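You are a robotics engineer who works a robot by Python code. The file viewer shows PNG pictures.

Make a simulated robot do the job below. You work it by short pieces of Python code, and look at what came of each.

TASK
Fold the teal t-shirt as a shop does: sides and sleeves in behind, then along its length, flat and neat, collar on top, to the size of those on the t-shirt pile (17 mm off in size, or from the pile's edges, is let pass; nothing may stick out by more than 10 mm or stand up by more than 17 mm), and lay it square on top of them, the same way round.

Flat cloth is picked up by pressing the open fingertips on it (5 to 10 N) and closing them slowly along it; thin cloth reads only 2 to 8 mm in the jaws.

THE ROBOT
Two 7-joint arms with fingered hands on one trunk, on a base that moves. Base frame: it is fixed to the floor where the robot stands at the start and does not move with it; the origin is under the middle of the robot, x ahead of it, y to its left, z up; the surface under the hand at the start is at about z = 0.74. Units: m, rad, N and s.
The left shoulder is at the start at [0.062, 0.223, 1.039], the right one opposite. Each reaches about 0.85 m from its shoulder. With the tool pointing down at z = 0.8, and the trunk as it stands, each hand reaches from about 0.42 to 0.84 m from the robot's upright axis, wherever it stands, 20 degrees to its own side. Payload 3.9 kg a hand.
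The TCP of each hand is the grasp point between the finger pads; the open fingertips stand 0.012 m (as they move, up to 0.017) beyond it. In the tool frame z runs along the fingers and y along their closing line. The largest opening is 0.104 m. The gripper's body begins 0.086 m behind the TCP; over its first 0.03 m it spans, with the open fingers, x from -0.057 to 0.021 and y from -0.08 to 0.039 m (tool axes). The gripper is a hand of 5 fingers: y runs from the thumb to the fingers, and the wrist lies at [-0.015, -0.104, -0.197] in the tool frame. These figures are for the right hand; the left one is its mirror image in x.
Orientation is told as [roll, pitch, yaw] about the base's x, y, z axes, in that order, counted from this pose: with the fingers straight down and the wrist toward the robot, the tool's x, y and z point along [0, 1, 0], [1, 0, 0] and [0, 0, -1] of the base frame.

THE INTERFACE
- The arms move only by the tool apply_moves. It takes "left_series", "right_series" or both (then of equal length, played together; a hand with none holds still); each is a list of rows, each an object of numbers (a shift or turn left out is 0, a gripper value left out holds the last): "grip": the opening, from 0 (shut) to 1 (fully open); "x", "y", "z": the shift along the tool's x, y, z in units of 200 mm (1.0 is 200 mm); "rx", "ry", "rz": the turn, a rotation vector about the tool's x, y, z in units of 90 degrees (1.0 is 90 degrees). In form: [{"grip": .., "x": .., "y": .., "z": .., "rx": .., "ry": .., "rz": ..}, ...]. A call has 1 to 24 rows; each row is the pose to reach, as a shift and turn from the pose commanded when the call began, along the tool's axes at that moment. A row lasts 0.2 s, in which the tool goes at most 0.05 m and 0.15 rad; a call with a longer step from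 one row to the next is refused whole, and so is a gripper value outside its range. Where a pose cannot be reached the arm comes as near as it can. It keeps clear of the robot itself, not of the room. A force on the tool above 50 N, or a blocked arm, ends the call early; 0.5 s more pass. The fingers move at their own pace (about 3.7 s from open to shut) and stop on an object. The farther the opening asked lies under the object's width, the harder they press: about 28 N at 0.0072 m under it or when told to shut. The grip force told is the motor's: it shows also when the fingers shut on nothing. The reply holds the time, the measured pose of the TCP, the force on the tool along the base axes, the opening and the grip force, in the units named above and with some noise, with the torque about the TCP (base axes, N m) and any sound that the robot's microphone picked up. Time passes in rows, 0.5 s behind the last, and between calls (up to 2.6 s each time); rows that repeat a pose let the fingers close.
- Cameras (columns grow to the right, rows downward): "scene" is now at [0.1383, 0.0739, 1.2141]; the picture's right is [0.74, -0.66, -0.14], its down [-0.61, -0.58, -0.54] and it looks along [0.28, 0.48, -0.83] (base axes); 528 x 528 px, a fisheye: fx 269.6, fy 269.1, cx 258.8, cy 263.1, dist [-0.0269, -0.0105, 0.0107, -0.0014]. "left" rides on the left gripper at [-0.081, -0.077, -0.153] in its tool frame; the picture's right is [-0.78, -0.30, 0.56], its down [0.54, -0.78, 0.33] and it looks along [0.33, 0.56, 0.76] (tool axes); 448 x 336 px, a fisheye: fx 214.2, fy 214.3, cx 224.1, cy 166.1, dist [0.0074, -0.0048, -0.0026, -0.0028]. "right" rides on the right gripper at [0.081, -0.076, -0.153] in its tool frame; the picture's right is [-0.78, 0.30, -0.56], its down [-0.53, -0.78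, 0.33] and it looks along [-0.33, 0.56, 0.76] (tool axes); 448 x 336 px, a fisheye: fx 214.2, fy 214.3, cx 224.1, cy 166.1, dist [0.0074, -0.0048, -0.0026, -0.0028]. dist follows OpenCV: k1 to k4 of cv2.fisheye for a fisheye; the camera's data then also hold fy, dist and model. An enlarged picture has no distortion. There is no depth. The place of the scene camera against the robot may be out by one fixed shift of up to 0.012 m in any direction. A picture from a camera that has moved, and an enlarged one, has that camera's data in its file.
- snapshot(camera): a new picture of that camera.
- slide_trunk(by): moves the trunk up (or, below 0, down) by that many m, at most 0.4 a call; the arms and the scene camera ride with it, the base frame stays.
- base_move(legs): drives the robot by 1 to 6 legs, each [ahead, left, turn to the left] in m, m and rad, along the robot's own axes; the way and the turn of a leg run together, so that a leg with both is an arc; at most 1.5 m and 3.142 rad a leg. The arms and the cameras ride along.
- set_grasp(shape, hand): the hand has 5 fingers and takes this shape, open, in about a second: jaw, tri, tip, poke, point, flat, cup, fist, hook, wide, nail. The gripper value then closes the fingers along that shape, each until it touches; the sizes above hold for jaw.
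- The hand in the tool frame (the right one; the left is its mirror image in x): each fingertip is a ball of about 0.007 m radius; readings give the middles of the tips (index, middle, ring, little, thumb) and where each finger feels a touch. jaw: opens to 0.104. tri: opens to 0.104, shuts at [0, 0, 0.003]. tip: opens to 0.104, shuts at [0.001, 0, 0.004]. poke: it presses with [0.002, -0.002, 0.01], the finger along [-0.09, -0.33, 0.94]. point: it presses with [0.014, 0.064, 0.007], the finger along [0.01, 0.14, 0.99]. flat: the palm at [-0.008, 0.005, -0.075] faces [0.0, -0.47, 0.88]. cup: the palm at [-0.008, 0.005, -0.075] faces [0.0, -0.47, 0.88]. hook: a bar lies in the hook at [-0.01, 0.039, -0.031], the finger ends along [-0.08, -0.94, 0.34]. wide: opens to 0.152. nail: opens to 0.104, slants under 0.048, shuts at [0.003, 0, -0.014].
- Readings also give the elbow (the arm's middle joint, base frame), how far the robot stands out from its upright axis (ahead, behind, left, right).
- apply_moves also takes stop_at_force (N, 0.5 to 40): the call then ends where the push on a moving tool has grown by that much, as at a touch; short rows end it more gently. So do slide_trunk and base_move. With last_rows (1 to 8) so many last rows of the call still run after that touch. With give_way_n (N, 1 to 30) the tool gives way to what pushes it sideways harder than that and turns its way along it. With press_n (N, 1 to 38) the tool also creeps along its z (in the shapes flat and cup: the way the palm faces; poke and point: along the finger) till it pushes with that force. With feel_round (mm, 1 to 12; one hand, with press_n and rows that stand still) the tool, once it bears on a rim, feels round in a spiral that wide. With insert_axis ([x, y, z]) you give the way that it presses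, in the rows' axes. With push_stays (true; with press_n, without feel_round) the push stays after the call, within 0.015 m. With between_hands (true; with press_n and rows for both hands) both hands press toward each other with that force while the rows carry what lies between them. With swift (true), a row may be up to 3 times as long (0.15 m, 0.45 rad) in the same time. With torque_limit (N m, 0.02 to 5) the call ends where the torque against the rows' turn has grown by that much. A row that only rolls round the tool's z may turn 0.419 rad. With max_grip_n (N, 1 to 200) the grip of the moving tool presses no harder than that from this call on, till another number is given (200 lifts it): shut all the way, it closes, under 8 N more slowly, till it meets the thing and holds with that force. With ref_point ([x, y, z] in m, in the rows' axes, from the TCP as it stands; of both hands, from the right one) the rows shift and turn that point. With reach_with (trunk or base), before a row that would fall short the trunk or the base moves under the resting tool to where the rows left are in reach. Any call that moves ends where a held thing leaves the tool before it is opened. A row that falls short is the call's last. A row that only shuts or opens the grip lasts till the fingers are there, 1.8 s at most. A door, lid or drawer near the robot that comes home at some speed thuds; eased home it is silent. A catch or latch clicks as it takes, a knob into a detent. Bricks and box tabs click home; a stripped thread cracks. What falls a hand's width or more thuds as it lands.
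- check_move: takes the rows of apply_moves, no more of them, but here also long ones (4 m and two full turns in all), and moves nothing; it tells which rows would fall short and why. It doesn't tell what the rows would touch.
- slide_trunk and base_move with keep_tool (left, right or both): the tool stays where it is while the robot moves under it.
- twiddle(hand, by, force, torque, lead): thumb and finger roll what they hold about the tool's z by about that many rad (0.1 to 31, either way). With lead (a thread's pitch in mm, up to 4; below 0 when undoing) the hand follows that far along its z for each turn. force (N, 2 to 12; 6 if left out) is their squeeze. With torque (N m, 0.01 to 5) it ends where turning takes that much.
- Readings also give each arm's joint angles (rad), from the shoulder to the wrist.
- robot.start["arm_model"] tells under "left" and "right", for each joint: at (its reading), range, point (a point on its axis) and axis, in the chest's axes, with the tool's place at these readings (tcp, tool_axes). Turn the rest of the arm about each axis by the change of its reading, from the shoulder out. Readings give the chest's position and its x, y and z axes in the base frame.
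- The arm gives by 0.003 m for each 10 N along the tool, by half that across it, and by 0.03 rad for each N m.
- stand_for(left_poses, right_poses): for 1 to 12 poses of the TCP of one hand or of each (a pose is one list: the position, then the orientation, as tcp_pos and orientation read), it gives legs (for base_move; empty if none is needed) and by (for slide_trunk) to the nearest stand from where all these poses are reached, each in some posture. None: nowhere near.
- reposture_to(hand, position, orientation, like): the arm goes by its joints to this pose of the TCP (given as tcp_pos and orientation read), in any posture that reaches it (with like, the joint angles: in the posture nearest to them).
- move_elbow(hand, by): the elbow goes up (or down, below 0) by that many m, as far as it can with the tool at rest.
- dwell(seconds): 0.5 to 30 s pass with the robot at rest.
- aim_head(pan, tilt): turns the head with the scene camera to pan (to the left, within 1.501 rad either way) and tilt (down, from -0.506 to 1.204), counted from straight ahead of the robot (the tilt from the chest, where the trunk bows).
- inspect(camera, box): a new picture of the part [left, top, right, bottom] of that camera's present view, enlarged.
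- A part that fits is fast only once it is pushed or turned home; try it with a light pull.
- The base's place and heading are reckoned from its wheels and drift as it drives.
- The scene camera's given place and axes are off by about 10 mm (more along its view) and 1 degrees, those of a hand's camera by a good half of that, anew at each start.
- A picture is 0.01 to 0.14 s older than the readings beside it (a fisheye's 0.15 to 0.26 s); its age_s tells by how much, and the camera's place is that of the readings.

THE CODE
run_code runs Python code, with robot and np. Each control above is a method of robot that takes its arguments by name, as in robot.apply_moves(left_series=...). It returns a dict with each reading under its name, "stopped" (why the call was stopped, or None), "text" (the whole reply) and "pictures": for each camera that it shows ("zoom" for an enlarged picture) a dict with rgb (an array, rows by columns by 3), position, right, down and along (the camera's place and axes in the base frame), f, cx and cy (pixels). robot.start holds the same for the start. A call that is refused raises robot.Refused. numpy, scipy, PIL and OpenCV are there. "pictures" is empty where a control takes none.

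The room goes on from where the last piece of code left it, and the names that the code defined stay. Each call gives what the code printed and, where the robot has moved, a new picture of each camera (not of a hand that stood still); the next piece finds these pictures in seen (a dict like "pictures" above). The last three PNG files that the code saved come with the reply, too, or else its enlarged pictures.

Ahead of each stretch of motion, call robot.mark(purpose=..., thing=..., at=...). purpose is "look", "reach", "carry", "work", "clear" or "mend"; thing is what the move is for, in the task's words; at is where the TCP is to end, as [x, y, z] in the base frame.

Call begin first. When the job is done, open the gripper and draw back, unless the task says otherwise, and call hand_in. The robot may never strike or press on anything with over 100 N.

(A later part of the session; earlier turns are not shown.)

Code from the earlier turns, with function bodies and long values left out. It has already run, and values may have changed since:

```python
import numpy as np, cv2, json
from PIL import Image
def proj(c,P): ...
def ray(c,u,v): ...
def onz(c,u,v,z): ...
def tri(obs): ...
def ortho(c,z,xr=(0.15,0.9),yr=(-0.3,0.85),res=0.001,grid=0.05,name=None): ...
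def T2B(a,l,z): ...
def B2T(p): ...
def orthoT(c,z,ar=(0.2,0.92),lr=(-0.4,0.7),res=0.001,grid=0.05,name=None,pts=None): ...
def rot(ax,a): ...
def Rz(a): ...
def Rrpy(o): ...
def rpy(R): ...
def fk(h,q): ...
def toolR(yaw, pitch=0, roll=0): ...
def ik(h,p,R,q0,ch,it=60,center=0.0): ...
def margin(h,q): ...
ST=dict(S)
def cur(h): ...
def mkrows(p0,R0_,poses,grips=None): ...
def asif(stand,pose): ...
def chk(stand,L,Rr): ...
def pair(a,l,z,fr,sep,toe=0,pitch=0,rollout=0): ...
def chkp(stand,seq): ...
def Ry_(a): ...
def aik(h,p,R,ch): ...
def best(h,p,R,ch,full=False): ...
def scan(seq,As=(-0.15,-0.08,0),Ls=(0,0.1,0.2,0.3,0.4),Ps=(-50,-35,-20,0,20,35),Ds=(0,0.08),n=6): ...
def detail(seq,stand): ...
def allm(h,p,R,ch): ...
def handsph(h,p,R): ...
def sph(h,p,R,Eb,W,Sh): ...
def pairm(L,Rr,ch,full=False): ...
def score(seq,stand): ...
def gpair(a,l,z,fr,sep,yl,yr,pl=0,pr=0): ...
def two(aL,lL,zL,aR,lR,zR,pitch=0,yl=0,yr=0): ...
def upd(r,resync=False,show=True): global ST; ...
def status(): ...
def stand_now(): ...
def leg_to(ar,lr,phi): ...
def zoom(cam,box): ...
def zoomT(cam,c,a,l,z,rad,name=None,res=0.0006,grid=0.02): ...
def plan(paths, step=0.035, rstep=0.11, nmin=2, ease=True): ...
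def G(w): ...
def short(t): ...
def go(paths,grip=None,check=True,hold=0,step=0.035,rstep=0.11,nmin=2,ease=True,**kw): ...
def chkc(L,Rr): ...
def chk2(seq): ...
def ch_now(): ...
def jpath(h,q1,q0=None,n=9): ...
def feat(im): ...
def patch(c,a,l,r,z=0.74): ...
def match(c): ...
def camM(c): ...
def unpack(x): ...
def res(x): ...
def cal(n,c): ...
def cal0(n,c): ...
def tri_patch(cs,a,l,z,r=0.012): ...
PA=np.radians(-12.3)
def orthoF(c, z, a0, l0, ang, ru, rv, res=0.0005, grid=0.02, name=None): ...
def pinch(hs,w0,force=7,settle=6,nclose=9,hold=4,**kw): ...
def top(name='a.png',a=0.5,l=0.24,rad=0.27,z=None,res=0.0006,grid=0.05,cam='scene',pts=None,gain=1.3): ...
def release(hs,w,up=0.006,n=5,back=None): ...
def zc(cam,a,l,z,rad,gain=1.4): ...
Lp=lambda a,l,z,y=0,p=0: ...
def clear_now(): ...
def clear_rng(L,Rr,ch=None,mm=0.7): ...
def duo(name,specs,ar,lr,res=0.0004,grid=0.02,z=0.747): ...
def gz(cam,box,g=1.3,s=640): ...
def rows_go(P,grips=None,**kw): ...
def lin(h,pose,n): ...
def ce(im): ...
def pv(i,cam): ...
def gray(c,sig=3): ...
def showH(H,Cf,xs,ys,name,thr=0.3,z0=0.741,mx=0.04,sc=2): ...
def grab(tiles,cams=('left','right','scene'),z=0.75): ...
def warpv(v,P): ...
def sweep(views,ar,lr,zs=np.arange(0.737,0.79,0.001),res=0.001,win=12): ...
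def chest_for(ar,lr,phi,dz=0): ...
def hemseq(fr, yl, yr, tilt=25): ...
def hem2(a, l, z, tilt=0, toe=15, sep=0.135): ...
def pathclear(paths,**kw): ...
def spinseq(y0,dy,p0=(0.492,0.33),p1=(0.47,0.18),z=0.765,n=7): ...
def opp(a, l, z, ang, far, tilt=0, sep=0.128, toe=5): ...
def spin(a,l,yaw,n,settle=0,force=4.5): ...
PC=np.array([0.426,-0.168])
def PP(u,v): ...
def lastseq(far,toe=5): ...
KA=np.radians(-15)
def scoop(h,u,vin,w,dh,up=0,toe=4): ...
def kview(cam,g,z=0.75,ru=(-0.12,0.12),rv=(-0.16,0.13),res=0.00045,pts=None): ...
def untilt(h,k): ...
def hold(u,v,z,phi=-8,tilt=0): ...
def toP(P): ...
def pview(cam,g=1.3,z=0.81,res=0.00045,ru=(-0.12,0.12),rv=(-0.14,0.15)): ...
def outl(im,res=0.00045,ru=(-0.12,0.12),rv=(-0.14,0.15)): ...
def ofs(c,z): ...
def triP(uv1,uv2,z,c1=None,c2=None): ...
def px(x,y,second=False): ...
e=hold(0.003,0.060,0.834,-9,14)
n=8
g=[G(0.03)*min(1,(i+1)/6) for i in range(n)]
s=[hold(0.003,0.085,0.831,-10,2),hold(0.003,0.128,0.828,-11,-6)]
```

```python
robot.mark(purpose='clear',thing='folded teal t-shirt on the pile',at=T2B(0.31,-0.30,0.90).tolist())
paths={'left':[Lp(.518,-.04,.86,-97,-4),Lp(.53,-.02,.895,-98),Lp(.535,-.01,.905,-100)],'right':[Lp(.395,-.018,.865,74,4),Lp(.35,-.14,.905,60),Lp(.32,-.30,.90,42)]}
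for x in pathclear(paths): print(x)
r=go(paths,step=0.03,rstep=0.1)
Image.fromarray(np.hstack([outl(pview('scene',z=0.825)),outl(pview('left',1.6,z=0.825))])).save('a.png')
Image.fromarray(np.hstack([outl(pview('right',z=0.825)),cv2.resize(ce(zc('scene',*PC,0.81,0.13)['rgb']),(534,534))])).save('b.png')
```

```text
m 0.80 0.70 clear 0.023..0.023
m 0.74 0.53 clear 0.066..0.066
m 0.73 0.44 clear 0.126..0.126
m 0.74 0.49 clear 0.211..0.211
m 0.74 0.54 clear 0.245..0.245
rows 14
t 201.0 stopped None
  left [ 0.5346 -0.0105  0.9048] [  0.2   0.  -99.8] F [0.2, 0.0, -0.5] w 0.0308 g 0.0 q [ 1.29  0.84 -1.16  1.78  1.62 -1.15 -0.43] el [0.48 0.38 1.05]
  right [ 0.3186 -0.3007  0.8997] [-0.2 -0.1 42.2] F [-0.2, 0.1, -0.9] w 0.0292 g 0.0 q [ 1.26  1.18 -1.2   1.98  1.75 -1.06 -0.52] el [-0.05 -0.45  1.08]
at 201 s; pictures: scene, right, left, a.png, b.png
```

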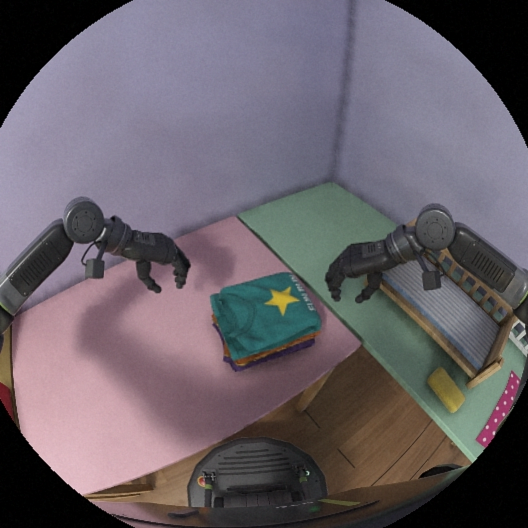

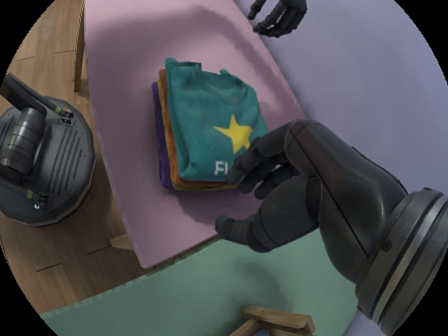

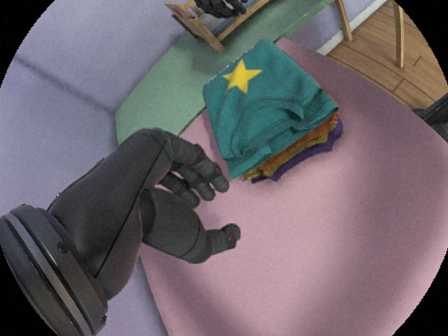

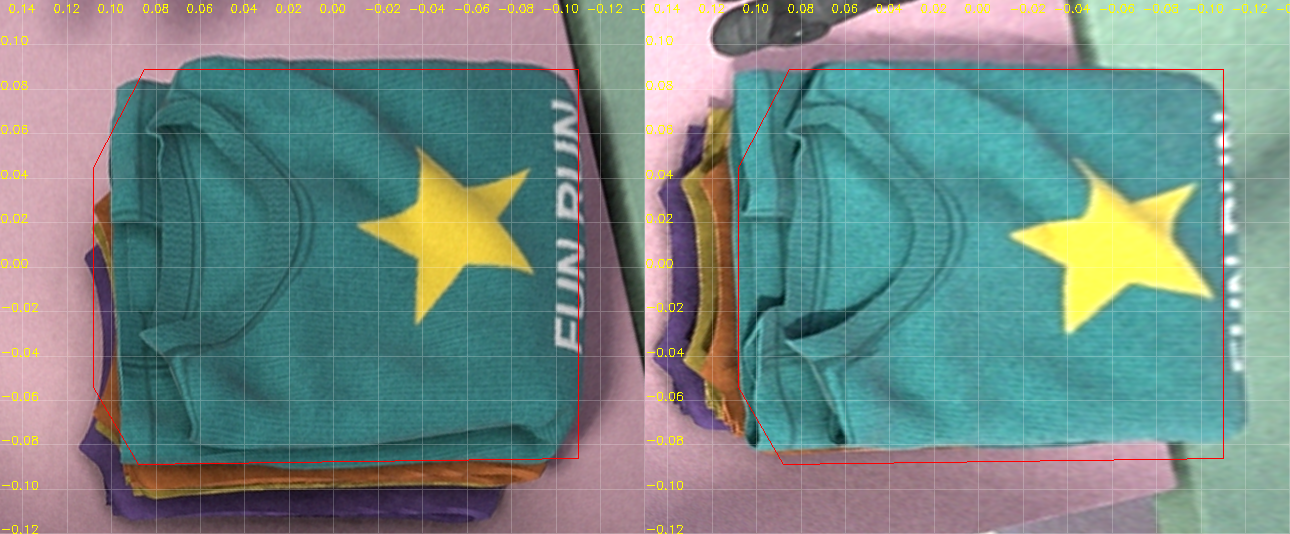

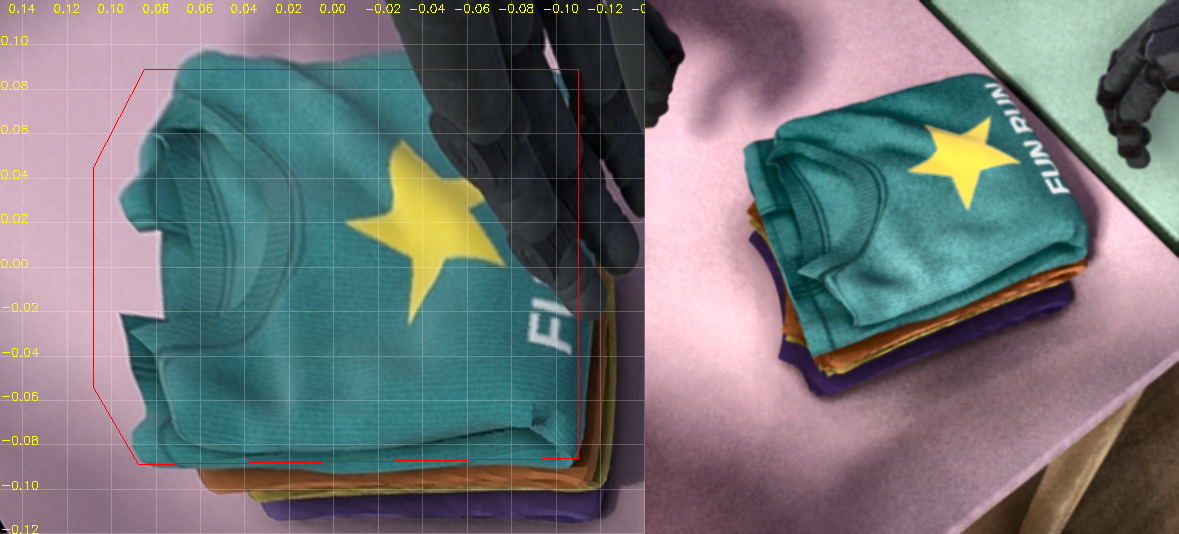

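```python
def toPF(c):
    c=dict(c); o=T2B(*PC,0); M=Rz(-PA); c['position']=M@(c['position']-o)
    for k in('right','down','along'): c[k]=M@c[k]
    return c
def grabP(cams=('left','right','scene')):
    V=grab([(*PP(0,0.055),0.085),(*PP(0,-0.055),0.085)],cams,z=0.825)
    return [(toPF(b),[toPF(t) for t in ts]) for b,ts in V]
VP=grabP()
H,Cf,xs,ys=sweep(VP,(-0.11,0.11),(-0.14,0.13),zs=np.arange(0.795,0.86,0.001),win=15); showH(H,Cf,xs,ys,'a.png',thr=0.15,z0=0.80,mx=0.055,sc=3)
Image.fromarray(np.hstack([ce(gz('left',[195,35,345,185],1.3)),ce(gz('right',[140,55,280,195],1.5))])).save('b.png')
```

```text
at 201 s; pictures: a.png, b.png
```

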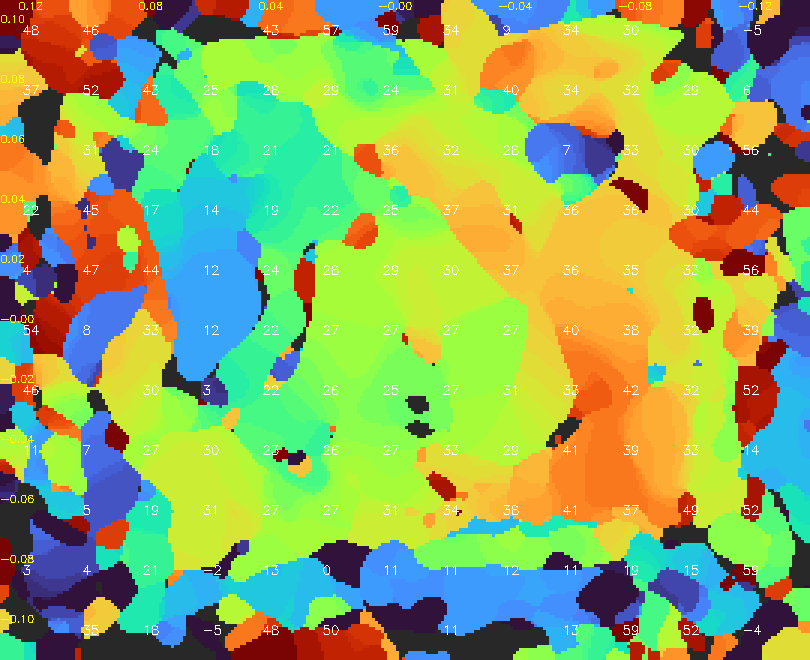

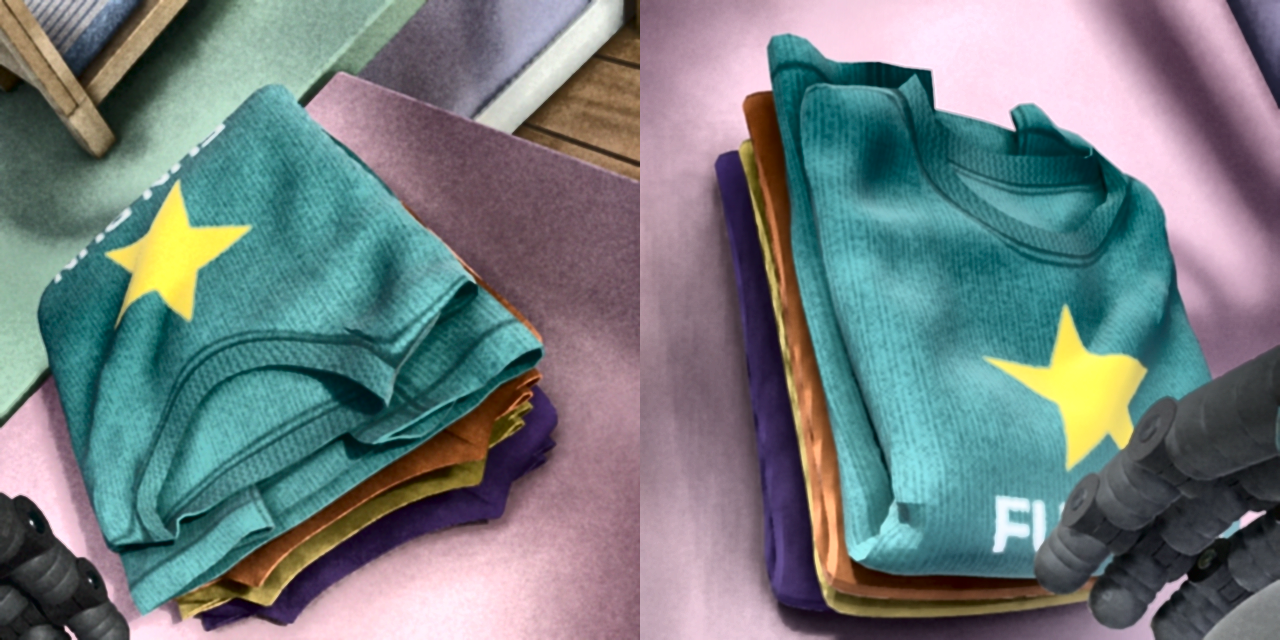

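```python
ims=[outl(pview(c,1.3,z=0.825)) for c in ('scene','left','right')]
Image.fromarray(np.vstack([np.hstack(ims[:2]),np.hstack([ims[2],ims[2]*0])])).save('a.png')
s=[robot.snapshot(camera=c)['pictures'][c]['rgb'] for c in ('scene','left','right')]
Image.fromarray(s[0]).resize((1056,1056)).save('b.png')
Image.fromarray(np.hstack(s[1:])).resize((1792,672)).save('c.png')
status()
```

```text
t 201.0 stopped None
  left [ 0.5346 -0.0105  0.9048] [  0.2   0.  -99.8] F [0.2, 0.0, -0.5] w 0.0308 g 0.0 q [ 1.29  0.84 -1.16  1.78  1.62 -1.15 -0.43] el [0.48 0.38 1.05]
  right [ 0.3186 -0.3007  0.8997] [-0.2 -0.1 42.2] F [-0.2, 0.1, -0.9] w 0.0292 g 0.0 q [ 1.26  1.18 -1.2   1.98  1.75 -1.06 -0.52] el [-0.05 -0.45  1.08]
at 201 s; pictures: a.png, b.png, c.png
```

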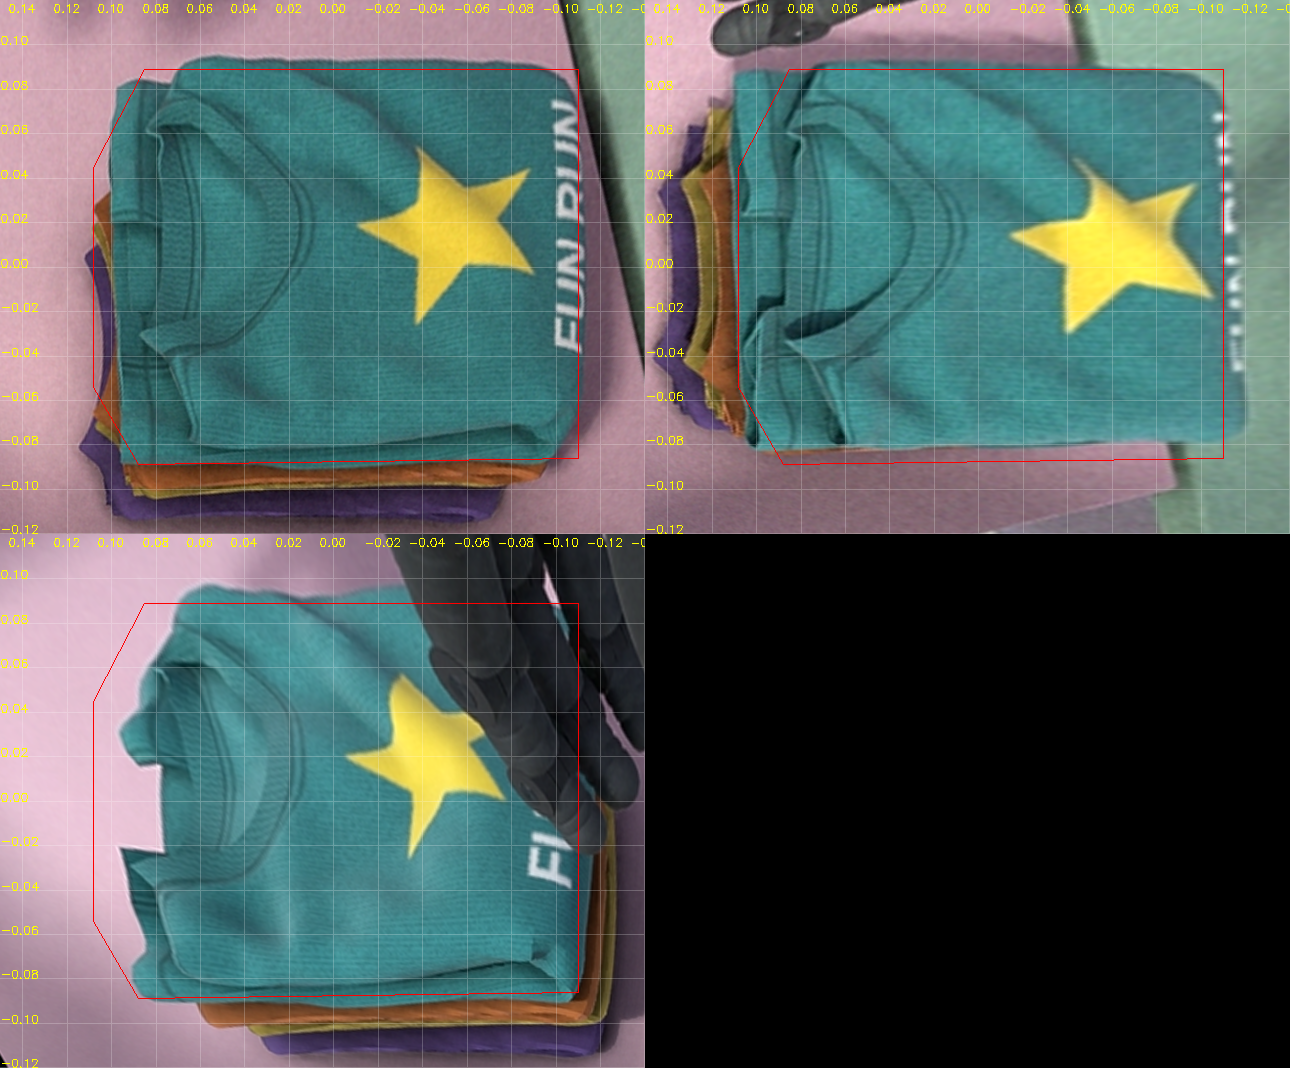

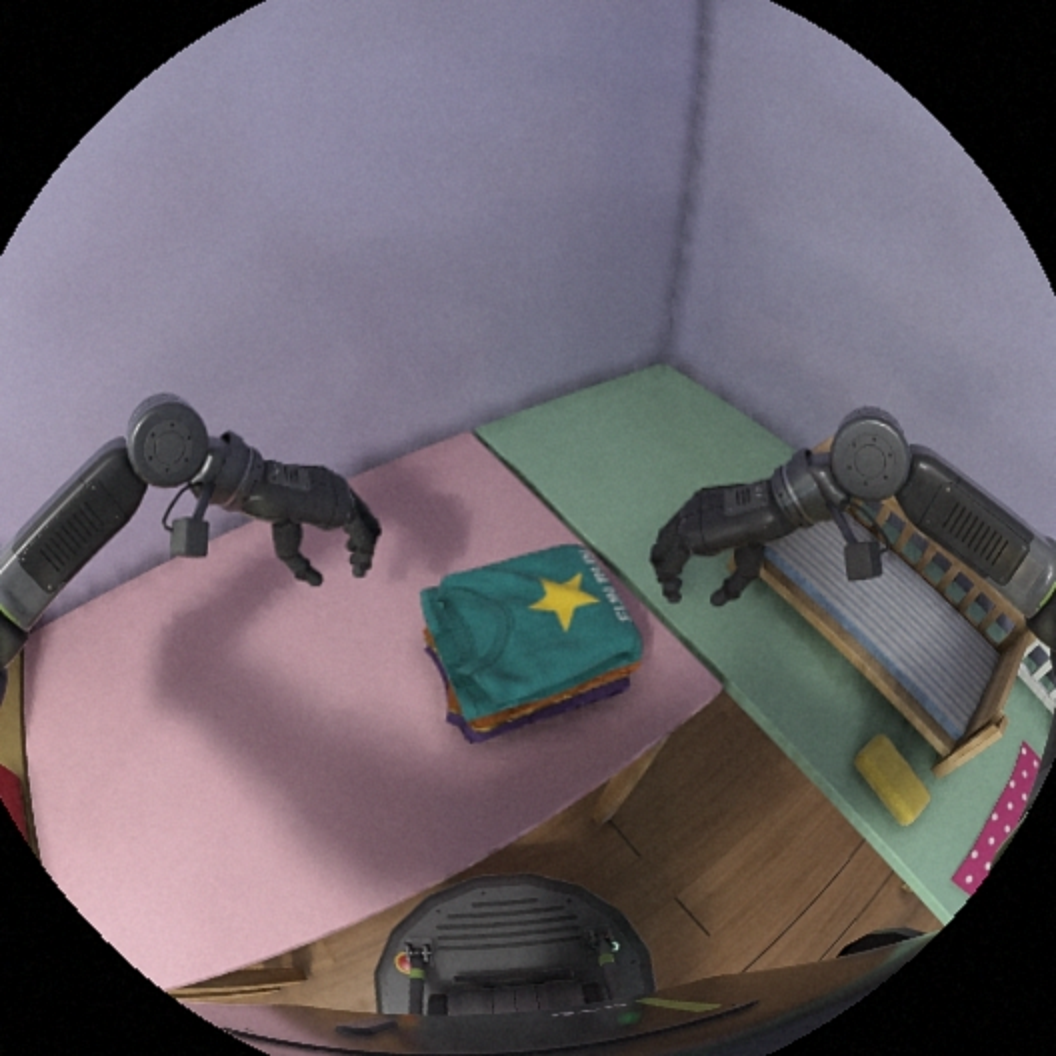

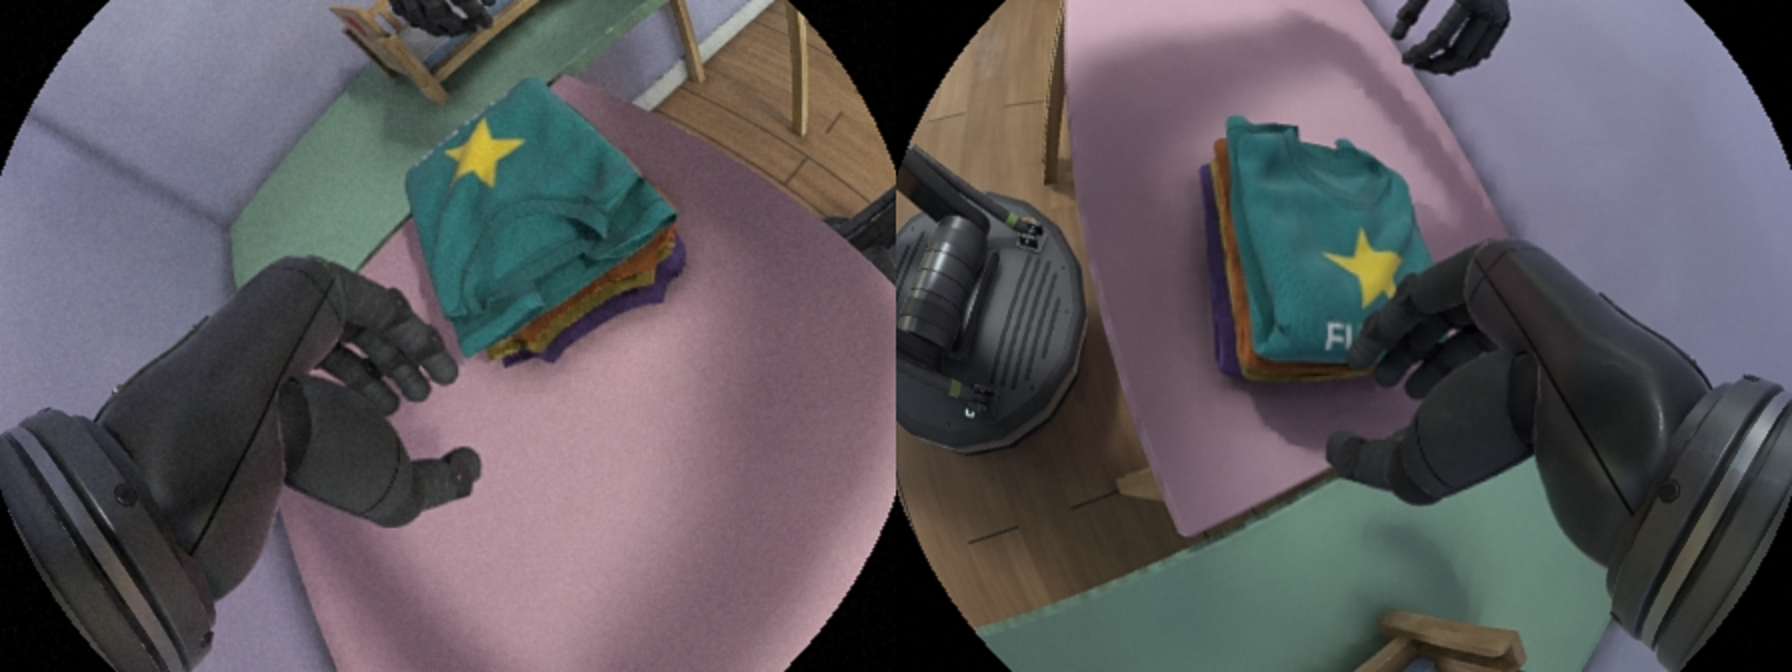

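```python
print(PA, KA)
a=zc('left',*PP(0,0.06),0.82,0.11,1.4)['rgb']; b=zc('scene',*PC,0.82,0.15,1.3)['rgb']; c=zc('right',*PC,0.82,0.14,1.3)['rgb']
Image.fromarray(np.hstack([cv2.resize(x,(660,660),interpolation=cv2.INTER_CUBIC) for x in (a,b,c)])).save('a.png')
print({k:v for k,v in ST.items() if k not in('text',)})
```

```text
-0.21467549799530256 -0.2617993877991494
{'stopped': None, 'clock': 201.0, 'left_tcp_pos': [0.5038, 0.1791, 0.9048], 'left_orientation': [0.003, 0.0, -1.381], 'left_ft_force': [0.2, 0.0, -0.5], 'left_torque': [-0.03, 0.02, -0.02], 'left_gripper_width': 0.0308, 'left_gripper_force': 0.0, 'left_shape': 'jaw', 'left_fingertips': [[-0.0063, 0.0224, 0.0032], [0.0105, 0.0218, 0.0028], [0.0279, 0.0225, -0.0002], [0.0427, 0.0235, -0.0124], [0.0005, -0.0231, 0.0033]], 'left_joint angles': [1.29, 0.838, -1.159, 1.775, 1.616, -1.154, -0.428], 'left_elbow': [0.316, 0.523, 1.053], 'right_tcp_pos': [0.4043, -0.1687, 0.8997], 'right_orientation': [-0.003, -0.002, 1.098], 'right_ft_force': [-0.2, 0.1, -0.9], 'right_torque': [0.04, -0.05, 0.0], 'right_gripper_width': 0.0292, 'right_gripper_force': 0.0, 'right_shape': 'jaw', 'right_fingertips': [[0.0059, 0.022, 0.0037], [-0.0109, 0.0222, 0.0044], [-0.0285, 0.023, -0.0002], [-0.0444, 0.0242, -0.0126], [0.0003, -0.0233, 0.0031]], 'right_joint angles': [1.264, 1.183, -1.201, 1.977, 1.747, -1.058, -0.524], 'right_elbow': [0.115, -0.434, 1.081], 'trunk travel left (down, up)': [-0.245, 0.146], 'robot x, y, heading': [0.0101, 0.1009, -0.121], 'stands out': [0.55, 0.4, 0.53, 0.59], 'chest position': [0.0051, 0.1016, 1.1295], 'chest axes': [[0.9899, -0.1172, -0.0796], [0.1176, 0.9931, 0.0005], [0.0789, -0.0098, 0.9968]], 'head pan, tilt': [-0.099, 0.723], 'pictures': {'scene': {'position': array([0.1383, 0.0739, 1.2141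]), 'right': array([ 0.7424, -0.6559, -0.1366]), 'down': array([-0.6109, -0.579 , -0.54  ]), 'along': array([ 0.2751,  0.4843, -0.8305]), 'f': 269.6, 'cx': 258.8, 'cy': 263.1, 'fy': 269.1, 'dist': array([-0.0269, -0.0105,  0.0107, -0.0014]), 'model': 'fisheye', 'age_s': 0.256, 'rgb': array([[[0, 0, 0],
        [0, 0, 0],
        [0, 0, 0],
        ...,
        [1, 1, 2],
        [2, 2, 2],
        [0, 1, 1]],

       [[1, 0, 0],
        [0, 0, 0],
        [0, 0, 0],
        ...,
        [1, 1, 2],
        [2, 1, 2],
        [1, 2, 1]],

       [[2, 4, 2],
        [1, 0, 0],
        [0, 0, 0],
        ...,
        [3, 2, 1],
        [5, 1, 3],
        [2, 0, 2]],

       ...,

       [[0, 0, 0],
        [1, 1, 2],
        [0, 2, 1],
        ...,
        [0, 0, 1],
        [0, 1, 3],
        [3, 3, 4]],

       [[0, 0, 0],
        [2, 1, 2],
        [0, 0, 1],
        ...,
        [0, 1, 1],
        [1, 1, 3],
        [0, 1, 2]],

       [[2, 1, 1],
        [2, 1, 4],
        [0, 0, 1],
        ...,
        [0, 0, 0],
        [0, 0, 0],
        [0, 0, 0]]], shape=(528, 528, 3), dtype=uint8)}, 'right': {'position': array([0.2923, 0.0966, 1.215 ]), 'right': array([ 0.2952, -0.7768,  0.5562]), 'down': array([-0.7777, -0.5336, -0.3324]), 'along': array([ 0.5549, -0.3344, -0.7617]), 'f': 214.2, 'cx': 224.1, 'cy': 166.1, 'fy': 214.3, 'dist': array([ 0.0074, -0.0048, -0.0026, -0.0028]), 'model': 'fisheye', 'age_s': 0.169, 'rgb': array([[[0, 1, 1],
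        [0, 1, 1],
        [0, 1, 1],
        ...,
        [0, 0, 0],
        [0, 0, 0],
        [0, 0, 0]],

       [[2, 2, 1],
        [2, 2, 1],
        [1, 1, 0],
        ...,
        [0, 0, 0],
        [0, 0, 0],
        [1, 1, 1]],

       [[1, 2, 1],
        [0, 0, 1],
        [0, 0, 0],
        ...,
        [0, 0, 0],
        [0, 0, 1],
        [1, 0, 1]],

       ...,

       [[0, 0, 0],
        [0, 0, 0],
        [0, 0, 0],
        ...,
        [0, 1, 1],
        [0, 0, 0],
        [0, 0, 0]],

       [[0, 0, 0],
        [0, 0, 0],
        [0, 0, 0],
        ...,
        [1, 2, 1],
        [0, 1, 1],
        [1, 2, 1]],

       [[0, 1, 0],
        [0, 0, 0],
        [0, 0, 0],
        ...,
        [2, 2, 2],
        [1, 1, 1],
        [0, 1, 1]]], shape=(336, 448, 3), dtype=uint8)}, 'left': {'position': array([0.3233, 0.3813, 1.2018]), 'right': array([-0.2989, -0.7758, -0.5557]), 'down': array([-0.777 ,  0.5359, -0.3304]), 'along': array([ 0.5541,  0.333 , -0.763 ]), 'f': 214.2, 'cx': 224.1, 'cy': 166.1, 'fy': 214.3, 'dist': array([ 0.0074, -0.0048, -0.0026, -0.0028]), 'model': 'fisheye', 'age_s': 0.232, 'rgb': array([[[3, 1, 2],
        [0, 0, 1],
        [0, 0, 2],
        ...,
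        [0, 0, 0],
        [0, 3, 2],
        [0, 0, 0]],

       [[3, 0, 2],
        [1, 0, 0],
        [1, 0, 2],
        ...,
        [4, 3, 4],
        [0, 2, 2],
        [0, 0, 0]],

       [[4, 4, 3],
        [2, 0, 0],
        [0, 0, 0],
        ...,
        [2, 0, 0],
        [0, 0, 0],
        [0, 0, 0]],

       ...,

       [[0, 0, 0],
        [4, 4, 4],
        [0, 3, 0],
        ...,
        [1, 2, 0],
        [6, 5, 4],
        [1, 2, 1]],

       [[3, 2, 0],
        [0, 1, 0],
        [0, 0, 0],
        ...,
        [0, 1, 3],
        [1, 1, 2],
        [1, 0, 2]],

       [[5, 4, 3],
        [1, 3, 2],
        [0, 2, 0],
        ...,
        [0, 2, 2],
        [1, 1, 3],
        [4, 2, 5]]], shape=(336, 448, 3), dtype=uint8)}}, 'arm_model': {'left': {'at': [0.61017, 1.56539, 0.30753, 1.89246, 1.59436, -1.65928, 0.32062], 'range': [[-1.15192, 2.96706], [-0.40143, 2.56563], [-2.56563, 2.56563], [0.03491, 2.51327], [-2.86234, 2.86234], [-2.00713, 2.00713], [-3.00197, 3.00197]], 'point': [[0.039, 0.1514, 0.0008], [0.039, 0.2209, 0.0009], [0.0392, 0.3192, 0.0007], [0.052, 0.5485, 0.016], [0.1115, 0.5369, 0.0941], [0.2298, 0.472, 0.2493], [0.2702, 0.4721, 0.212]], 'axis': [[0.0004, -1.0, -0.002], [0.819, -0.0009, 0.5737], [-0.0028, -1.0, 0.0025], [0.7947, -0.0037, -0.607], [-0.575, 0.3159, -0.7548], [-0.2132, -0.9484, -0.2345], [-0.736, -0.0019, 0.6769]], 'slides': [False, False, False, False, False, False, False], 'tcp': [0.3681, 0.4575, 0.0741], 'tool_axes': [[-0.0001, 1.0, 0.0027], [0.9836, -0.0004, 0.1804], [0.1804, 0.0026, -0.9836]]}, 'right': {'at': [2.43316, 0.30142, -1.4207, 2.00957, 1.66836, -1.70065, 1.71828], 'range': [[-1.15192, 2.96706], [-0.40143, 2.56563], [-2.56563, 2.56563], [0.03491, 2.51327], [-2.86234, 2.86234], [-2.00713, 2.00713], [-3.00197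, 3.00197]], 'point': [[0.0391, -0.1557, 0.0002], [0.0391, -0.2252, 0.0], [0.1001, -0.2545, 0.0713], [0.244, -0.304, 0.244], [0.2371, -0.2064, 0.2583], [0.1972, -0.0047, 0.2549], [0.2378, -0.0046, 0.2178]], 'axis': [[0.0004, -1.0, -0.002], [0.7599, 0.0016, -0.65], [0.6208, -0.2981, 0.7251], [-0.7802, -0.1443, 0.6087], [-0.1942, 0.9808, -0.0165], [0.6678, 0.1445, 0.7302], [0.7377, 0.0027, -0.6752]], 'slides': [False, False, False, False, False, False, False], 'tcp': [0.3359, 0.0109, 0.0801], 'tool_axes': [[-0.0004, 1.0, 0.0036], [0.9832, -0.0003, 0.1828], [0.1828, 0.0036, -0.9831]]}}, "left joints allow a turn about the tool's z of": [2.618, -3.142], "right joints allow a turn about the tool's z of": [2.967, -2.793], 'left_mean force': [0.49, -0.61, 8.37], 'right_mean force': [1.34, -0.89, 7.85], 'right_still pressing with': 8, 'right_touch': [[0.004, 0.0119, 0.0109], None, None, None, None], 'left_touch': [[-0.0092, 0.0132, 0.0124], None, None, None, None]}
at 201 s; pictures: a.png
```

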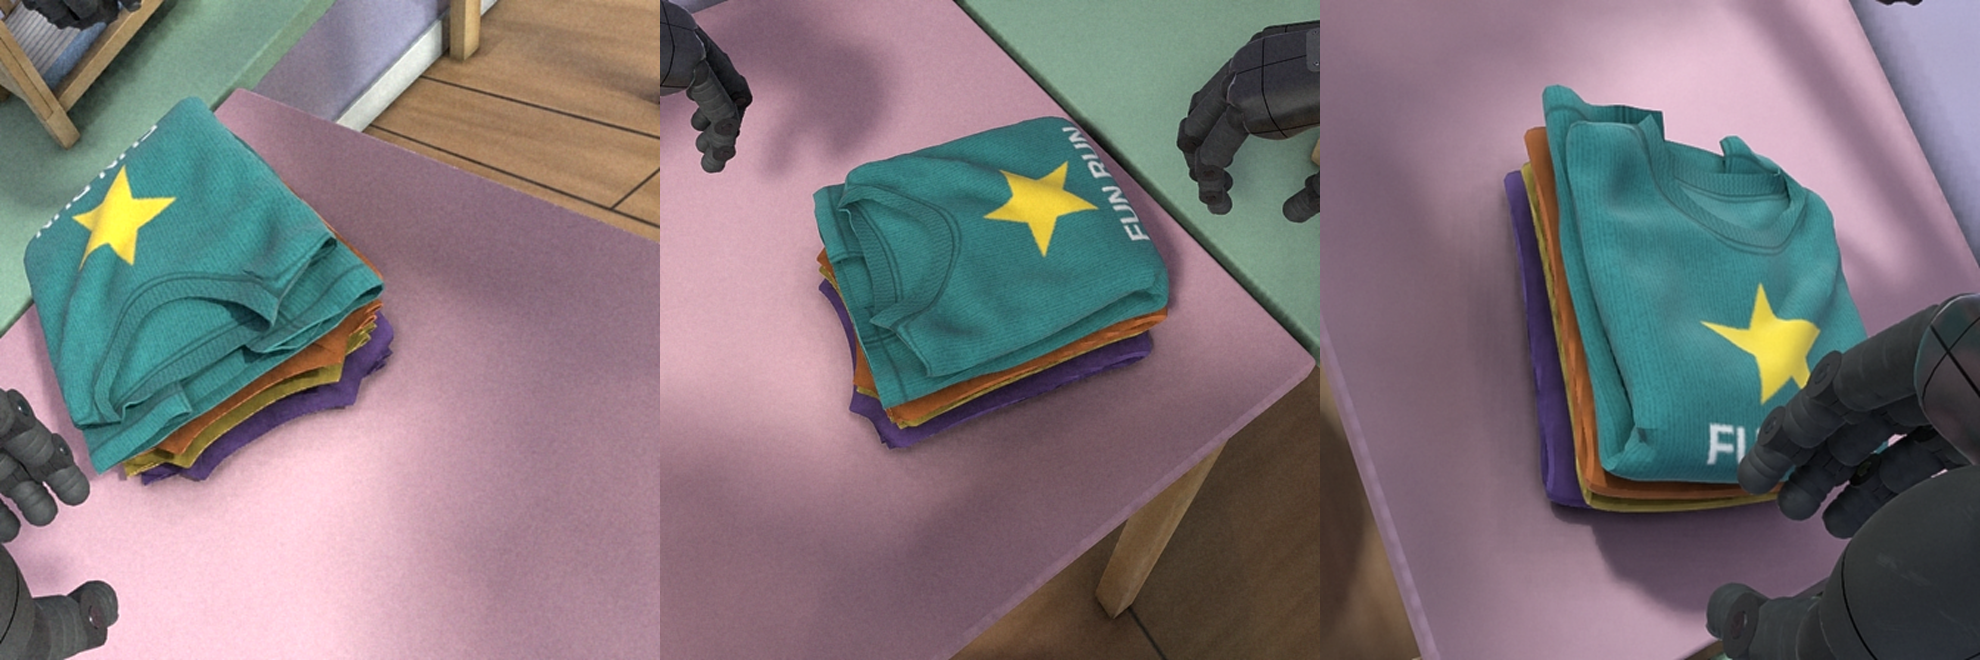

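```python
PAd=np.degrees(PA)
def Pp(u,v,z,y=0,p=0,r=0): return (T2B(*PP(u,v),z),toolR(PAd+y,p,r))
for h in('left','right'):
  for y in (0,-15,15):
    for p in (0,-10):
        A=allm(h,*Pp(0.008,0.045,0.823,y,p),ch_now())
        print(h,y,p,None if A is None else round(A[0].max(),2))
print(chkc([Pp(0.008,0.045,0.86,0),Pp(0.008,0.045,0.822,0),Pp(0.003,0.07,0.822,0)],None))
```

```text
left 0 0 0.55
left 0 -10 0.61
left -15 0 0.6
left -15 -10 0.69
left 15 0 0.45
left 15 -10 0.54
right 0 0 0.54
right 0 -10 0.66
right -15 0 0.57
right -15 -10 0.68
right 15 0 0.55
right 15 -10 0.68
every row is in reach
at 201 s; pictures: scene
```

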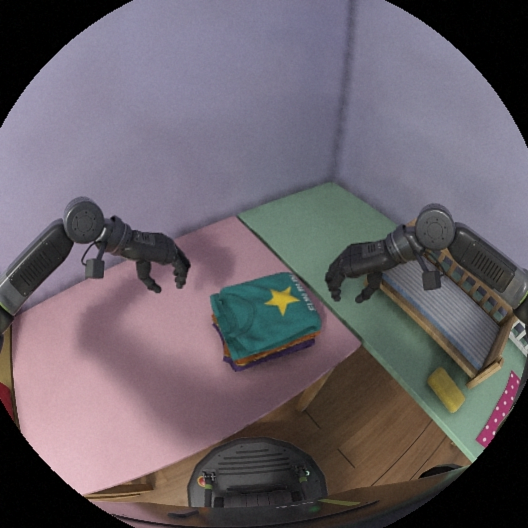

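```python
Pd=Pp(0.006,0.039,0.825,-8,-1)
for k,t in zip(('idx','mid','ring','lit','th'),[[-0.006,0.059,0.003],[0.011,0.059,0.004],[0.028,0.06,0],[0.043,0.057,-0.019],[0,-0.06,0.002]]): print(k,toP(Pd[0]+Pd[1]@np.array(t)))
print(clear_rng(Pd,cur('right')))
robot.mark(purpose='reach',thing='teal t-shirt, shoulders',at=Pd[0].tolist())
r=go({'left':[Pp(0.02,0.07,0.89,-25,-1),Pp(0.006,0.039,0.855,-8,-1),Pd]},grip=1.0,hold=2)
print(r['text'])
```

```text
idx [0.0635 0.0249 0.821 ]
mid [0.0659 0.0417 0.82  ]
ring [0.0693 0.0584 0.824 ]
lit [0.0687 0.0736 0.843 ]
th [-0.0534  0.0474  0.824 ]
m 0.60 0.54 clear 0.044..0.044
rows 18
t 205.4 stopped None
  left [ 0.4404 -0.1309  0.8254] [  0.1   1.1 -20.2] F [0.4, -0.1, -0.1] w 0.1036 g 0.0 q [ 1.21  0.26 -1.44  1.87  0.53 -1.74  1.58] el [0.47 0.2  0.99]
  right [ 0.3182 -0.3002  0.8999] [-0.2 -0.2 42.2] F [-0.8, -0.1, -0.8] w 0.0292 g 0.1 q [ 1.26  1.18 -1.2   1.98  1.74 -1.06 -0.52] el [-0.05 -0.45  1.08]
clock: 205.4
left_tcp_pos: [0.4583, 0.0332, 0.8254]
left_orientation: [0.002, 0.019, 0.009]
left_ft_force: [0.4, -0.1, -0.1]
left_mean force: [0.47, -0.02, 0.01]
left_torque: [-0.05, -0.01, -0.05]
left_gripper_width: 0.1036
left_gripper_force: 0.0
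left_shape: jaw
left_fingertips: [[-0.0068, 0.0591, 0.0029], [0.0114, 0.0583, 0.0044], [0.0286, 0.06, 0.0015], [0.043, 0.0574, -0.0186], [-0.0005, -0.0601, 0.0014]]
left_joint angles: [1.211, 0.262, -1.436, 1.869, 0.534, -1.742, 1.578]
left_elbow: [0.368, 0.35, 0.993]
right_tcp_pos: [0.4038, -0.1683, 0.8999]
right_orientation: [-0.003, -0.003, 1.098]
right_ft_force: [-0.8, -0.1, -0.8]
right_mean force: [-0.53, 0.0, -0.8]
right_torque: [0.08, -0.13, -0.03]
right_gripper_width: 0.0292
right_gripper_force: 0.1
right_shape: jaw
right_fingertips: [[0.0059, 0.022, 0.0037], [-0.0109, 0.0222, 0.0044], [-0.0285, 0.023, -0.0002], [-0.0444, 0.0242, -0.0126], [0.0003, -0.0233, 0.0031]]
right_joint angles: [1.265, 1.182, -1.201, 1.981, 1.744, -1.058, -0.518]
right_elbow: [0.115, -0.434, 1.081]
left joints allow a turn about the tool's z of: [4.189, -1.571]
trunk travel left (down, up): [-0.245, 0.146]
robot x, y, heading: [0.0101, 0.1009, -0.121]
stands out: [0.53, 0.4, 0.34, 0.59]
chest position: [0.0049, 0.1004, 1.1297]
chest axes: [[0.9899, -0.1171, -0.0794], [0.1176, 0.9931, 0.0016], [0.0786, -0.0109, 0.9968]]
head pan, tilt: [-0.099, 0.723]
at 205 s; pictures: scene, left
```

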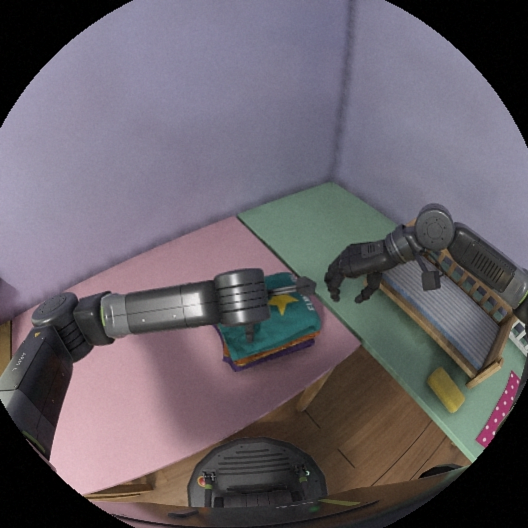

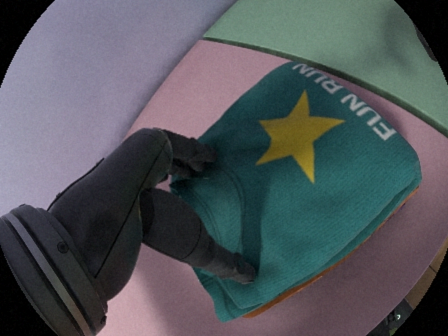

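```python
def three(name='a.png',z=0.822):
    ims=[outl(pview(c,1.3,z=z)) for c in ('scene','left','right')]
    Image.fromarray(np.hstack(ims)).save(name); return ims
I0=three()
a=zc('left',*PP(0,0.03),0.82,0.13,1.4)['rgb']; b=zc('scene',*PC,0.82,0.15,1.3)['rgb']; c=zc('right',*PC,0.82,0.14,1.3)['rgb']
Image.fromarray(np.hstack([cv2.resize(x,(660,660),interpolation=cv2.INTER_CUBIC) for x in (a,b,c)])).save('b.png')
p,R=cur('left'); print([toP(p+R@np.array(t)) for t in ST['left_fingertips']])
```

```text
[array([0.0638, 0.0245, 0.8214]), array([0.0654, 0.0426, 0.8199]), array([0.0695, 0.0594, 0.8228]), array([0.0693, 0.0739, 0.843 ]), array([-0.0534,  0.047 ,  0.8251])]
at 205 s; pictures: a.png, b.png
```

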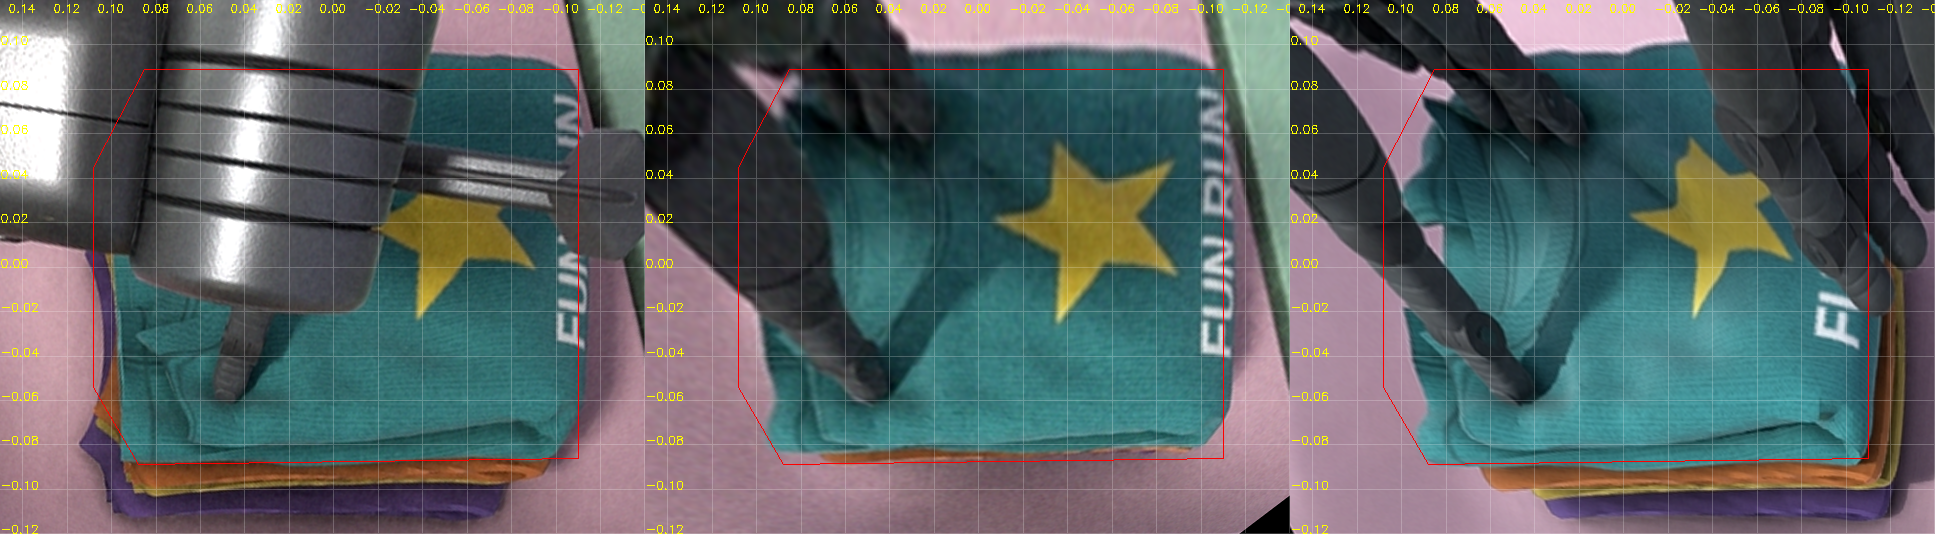

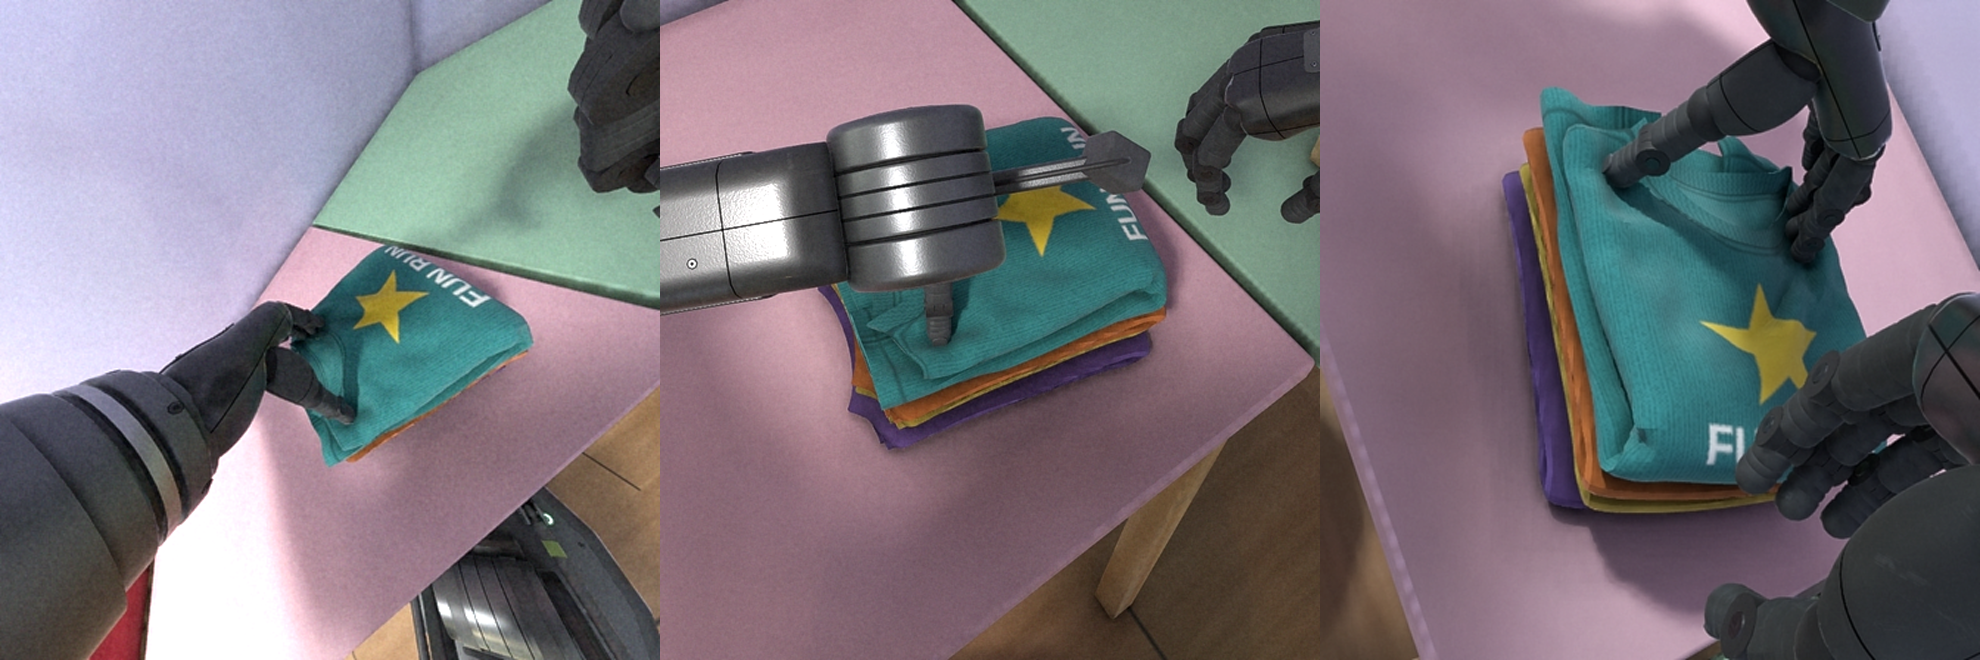

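```python
robot.mark(purpose='work',thing='teal t-shirt, smooth the top half',at=Pp(0.0,0.062,0.822)[0].tolist())
P1=Pp(0.006,0.039,0.8225,-8,1.2); 
seq=lin('left',P1,2)+[Pp(0.006-0.0025*(i+1)/5,0.039+0.010*(i+1)/5,0.8225,-8,1.2) for i in range(5)]
seq+=[seq[-1]]*2
r=rows_go({'left':seq}); print([x for x in r['text'].split('\n') if 'mean' in x or 'touch' in x or 'torque' in x])
I1=three('c.png')
Image.fromarray(np.vstack([np.hstack(I0),np.hstack(I1)])).save('c.png')
```

```text
t 207.6 stopped None
  left [ 0.4402 -0.1209  0.8224] [  0.2  -1.3 -20.3] F [0.7, -0.3, 0.5] w 0.1036 g 0.0 q [ 1.2   0.29 -1.46  1.92  0.48 -1.75  1.6 ] el [0.47 0.21 0.99]
  right [ 0.3184 -0.3001  0.9   ] [-0.2 -0.2 42.2] F [-0.6, 0.0, -0.9] w 0.0292 g 0.0 q [ 1.26  1.18 -1.2   1.98  1.74 -1.06 -0.52] el [-0.05 -0.45  1.08]
['left_mean force: [0.59, -0.41, 0.36]', 'left_torque: [-0.04, -0.01, -0.03]', 'right_mean force: [-0.46, -0.01, -0.82]', 'right_torque: [0.06, -0.1, -0.02]']
at 208 s; pictures: scene, left, c.png
```

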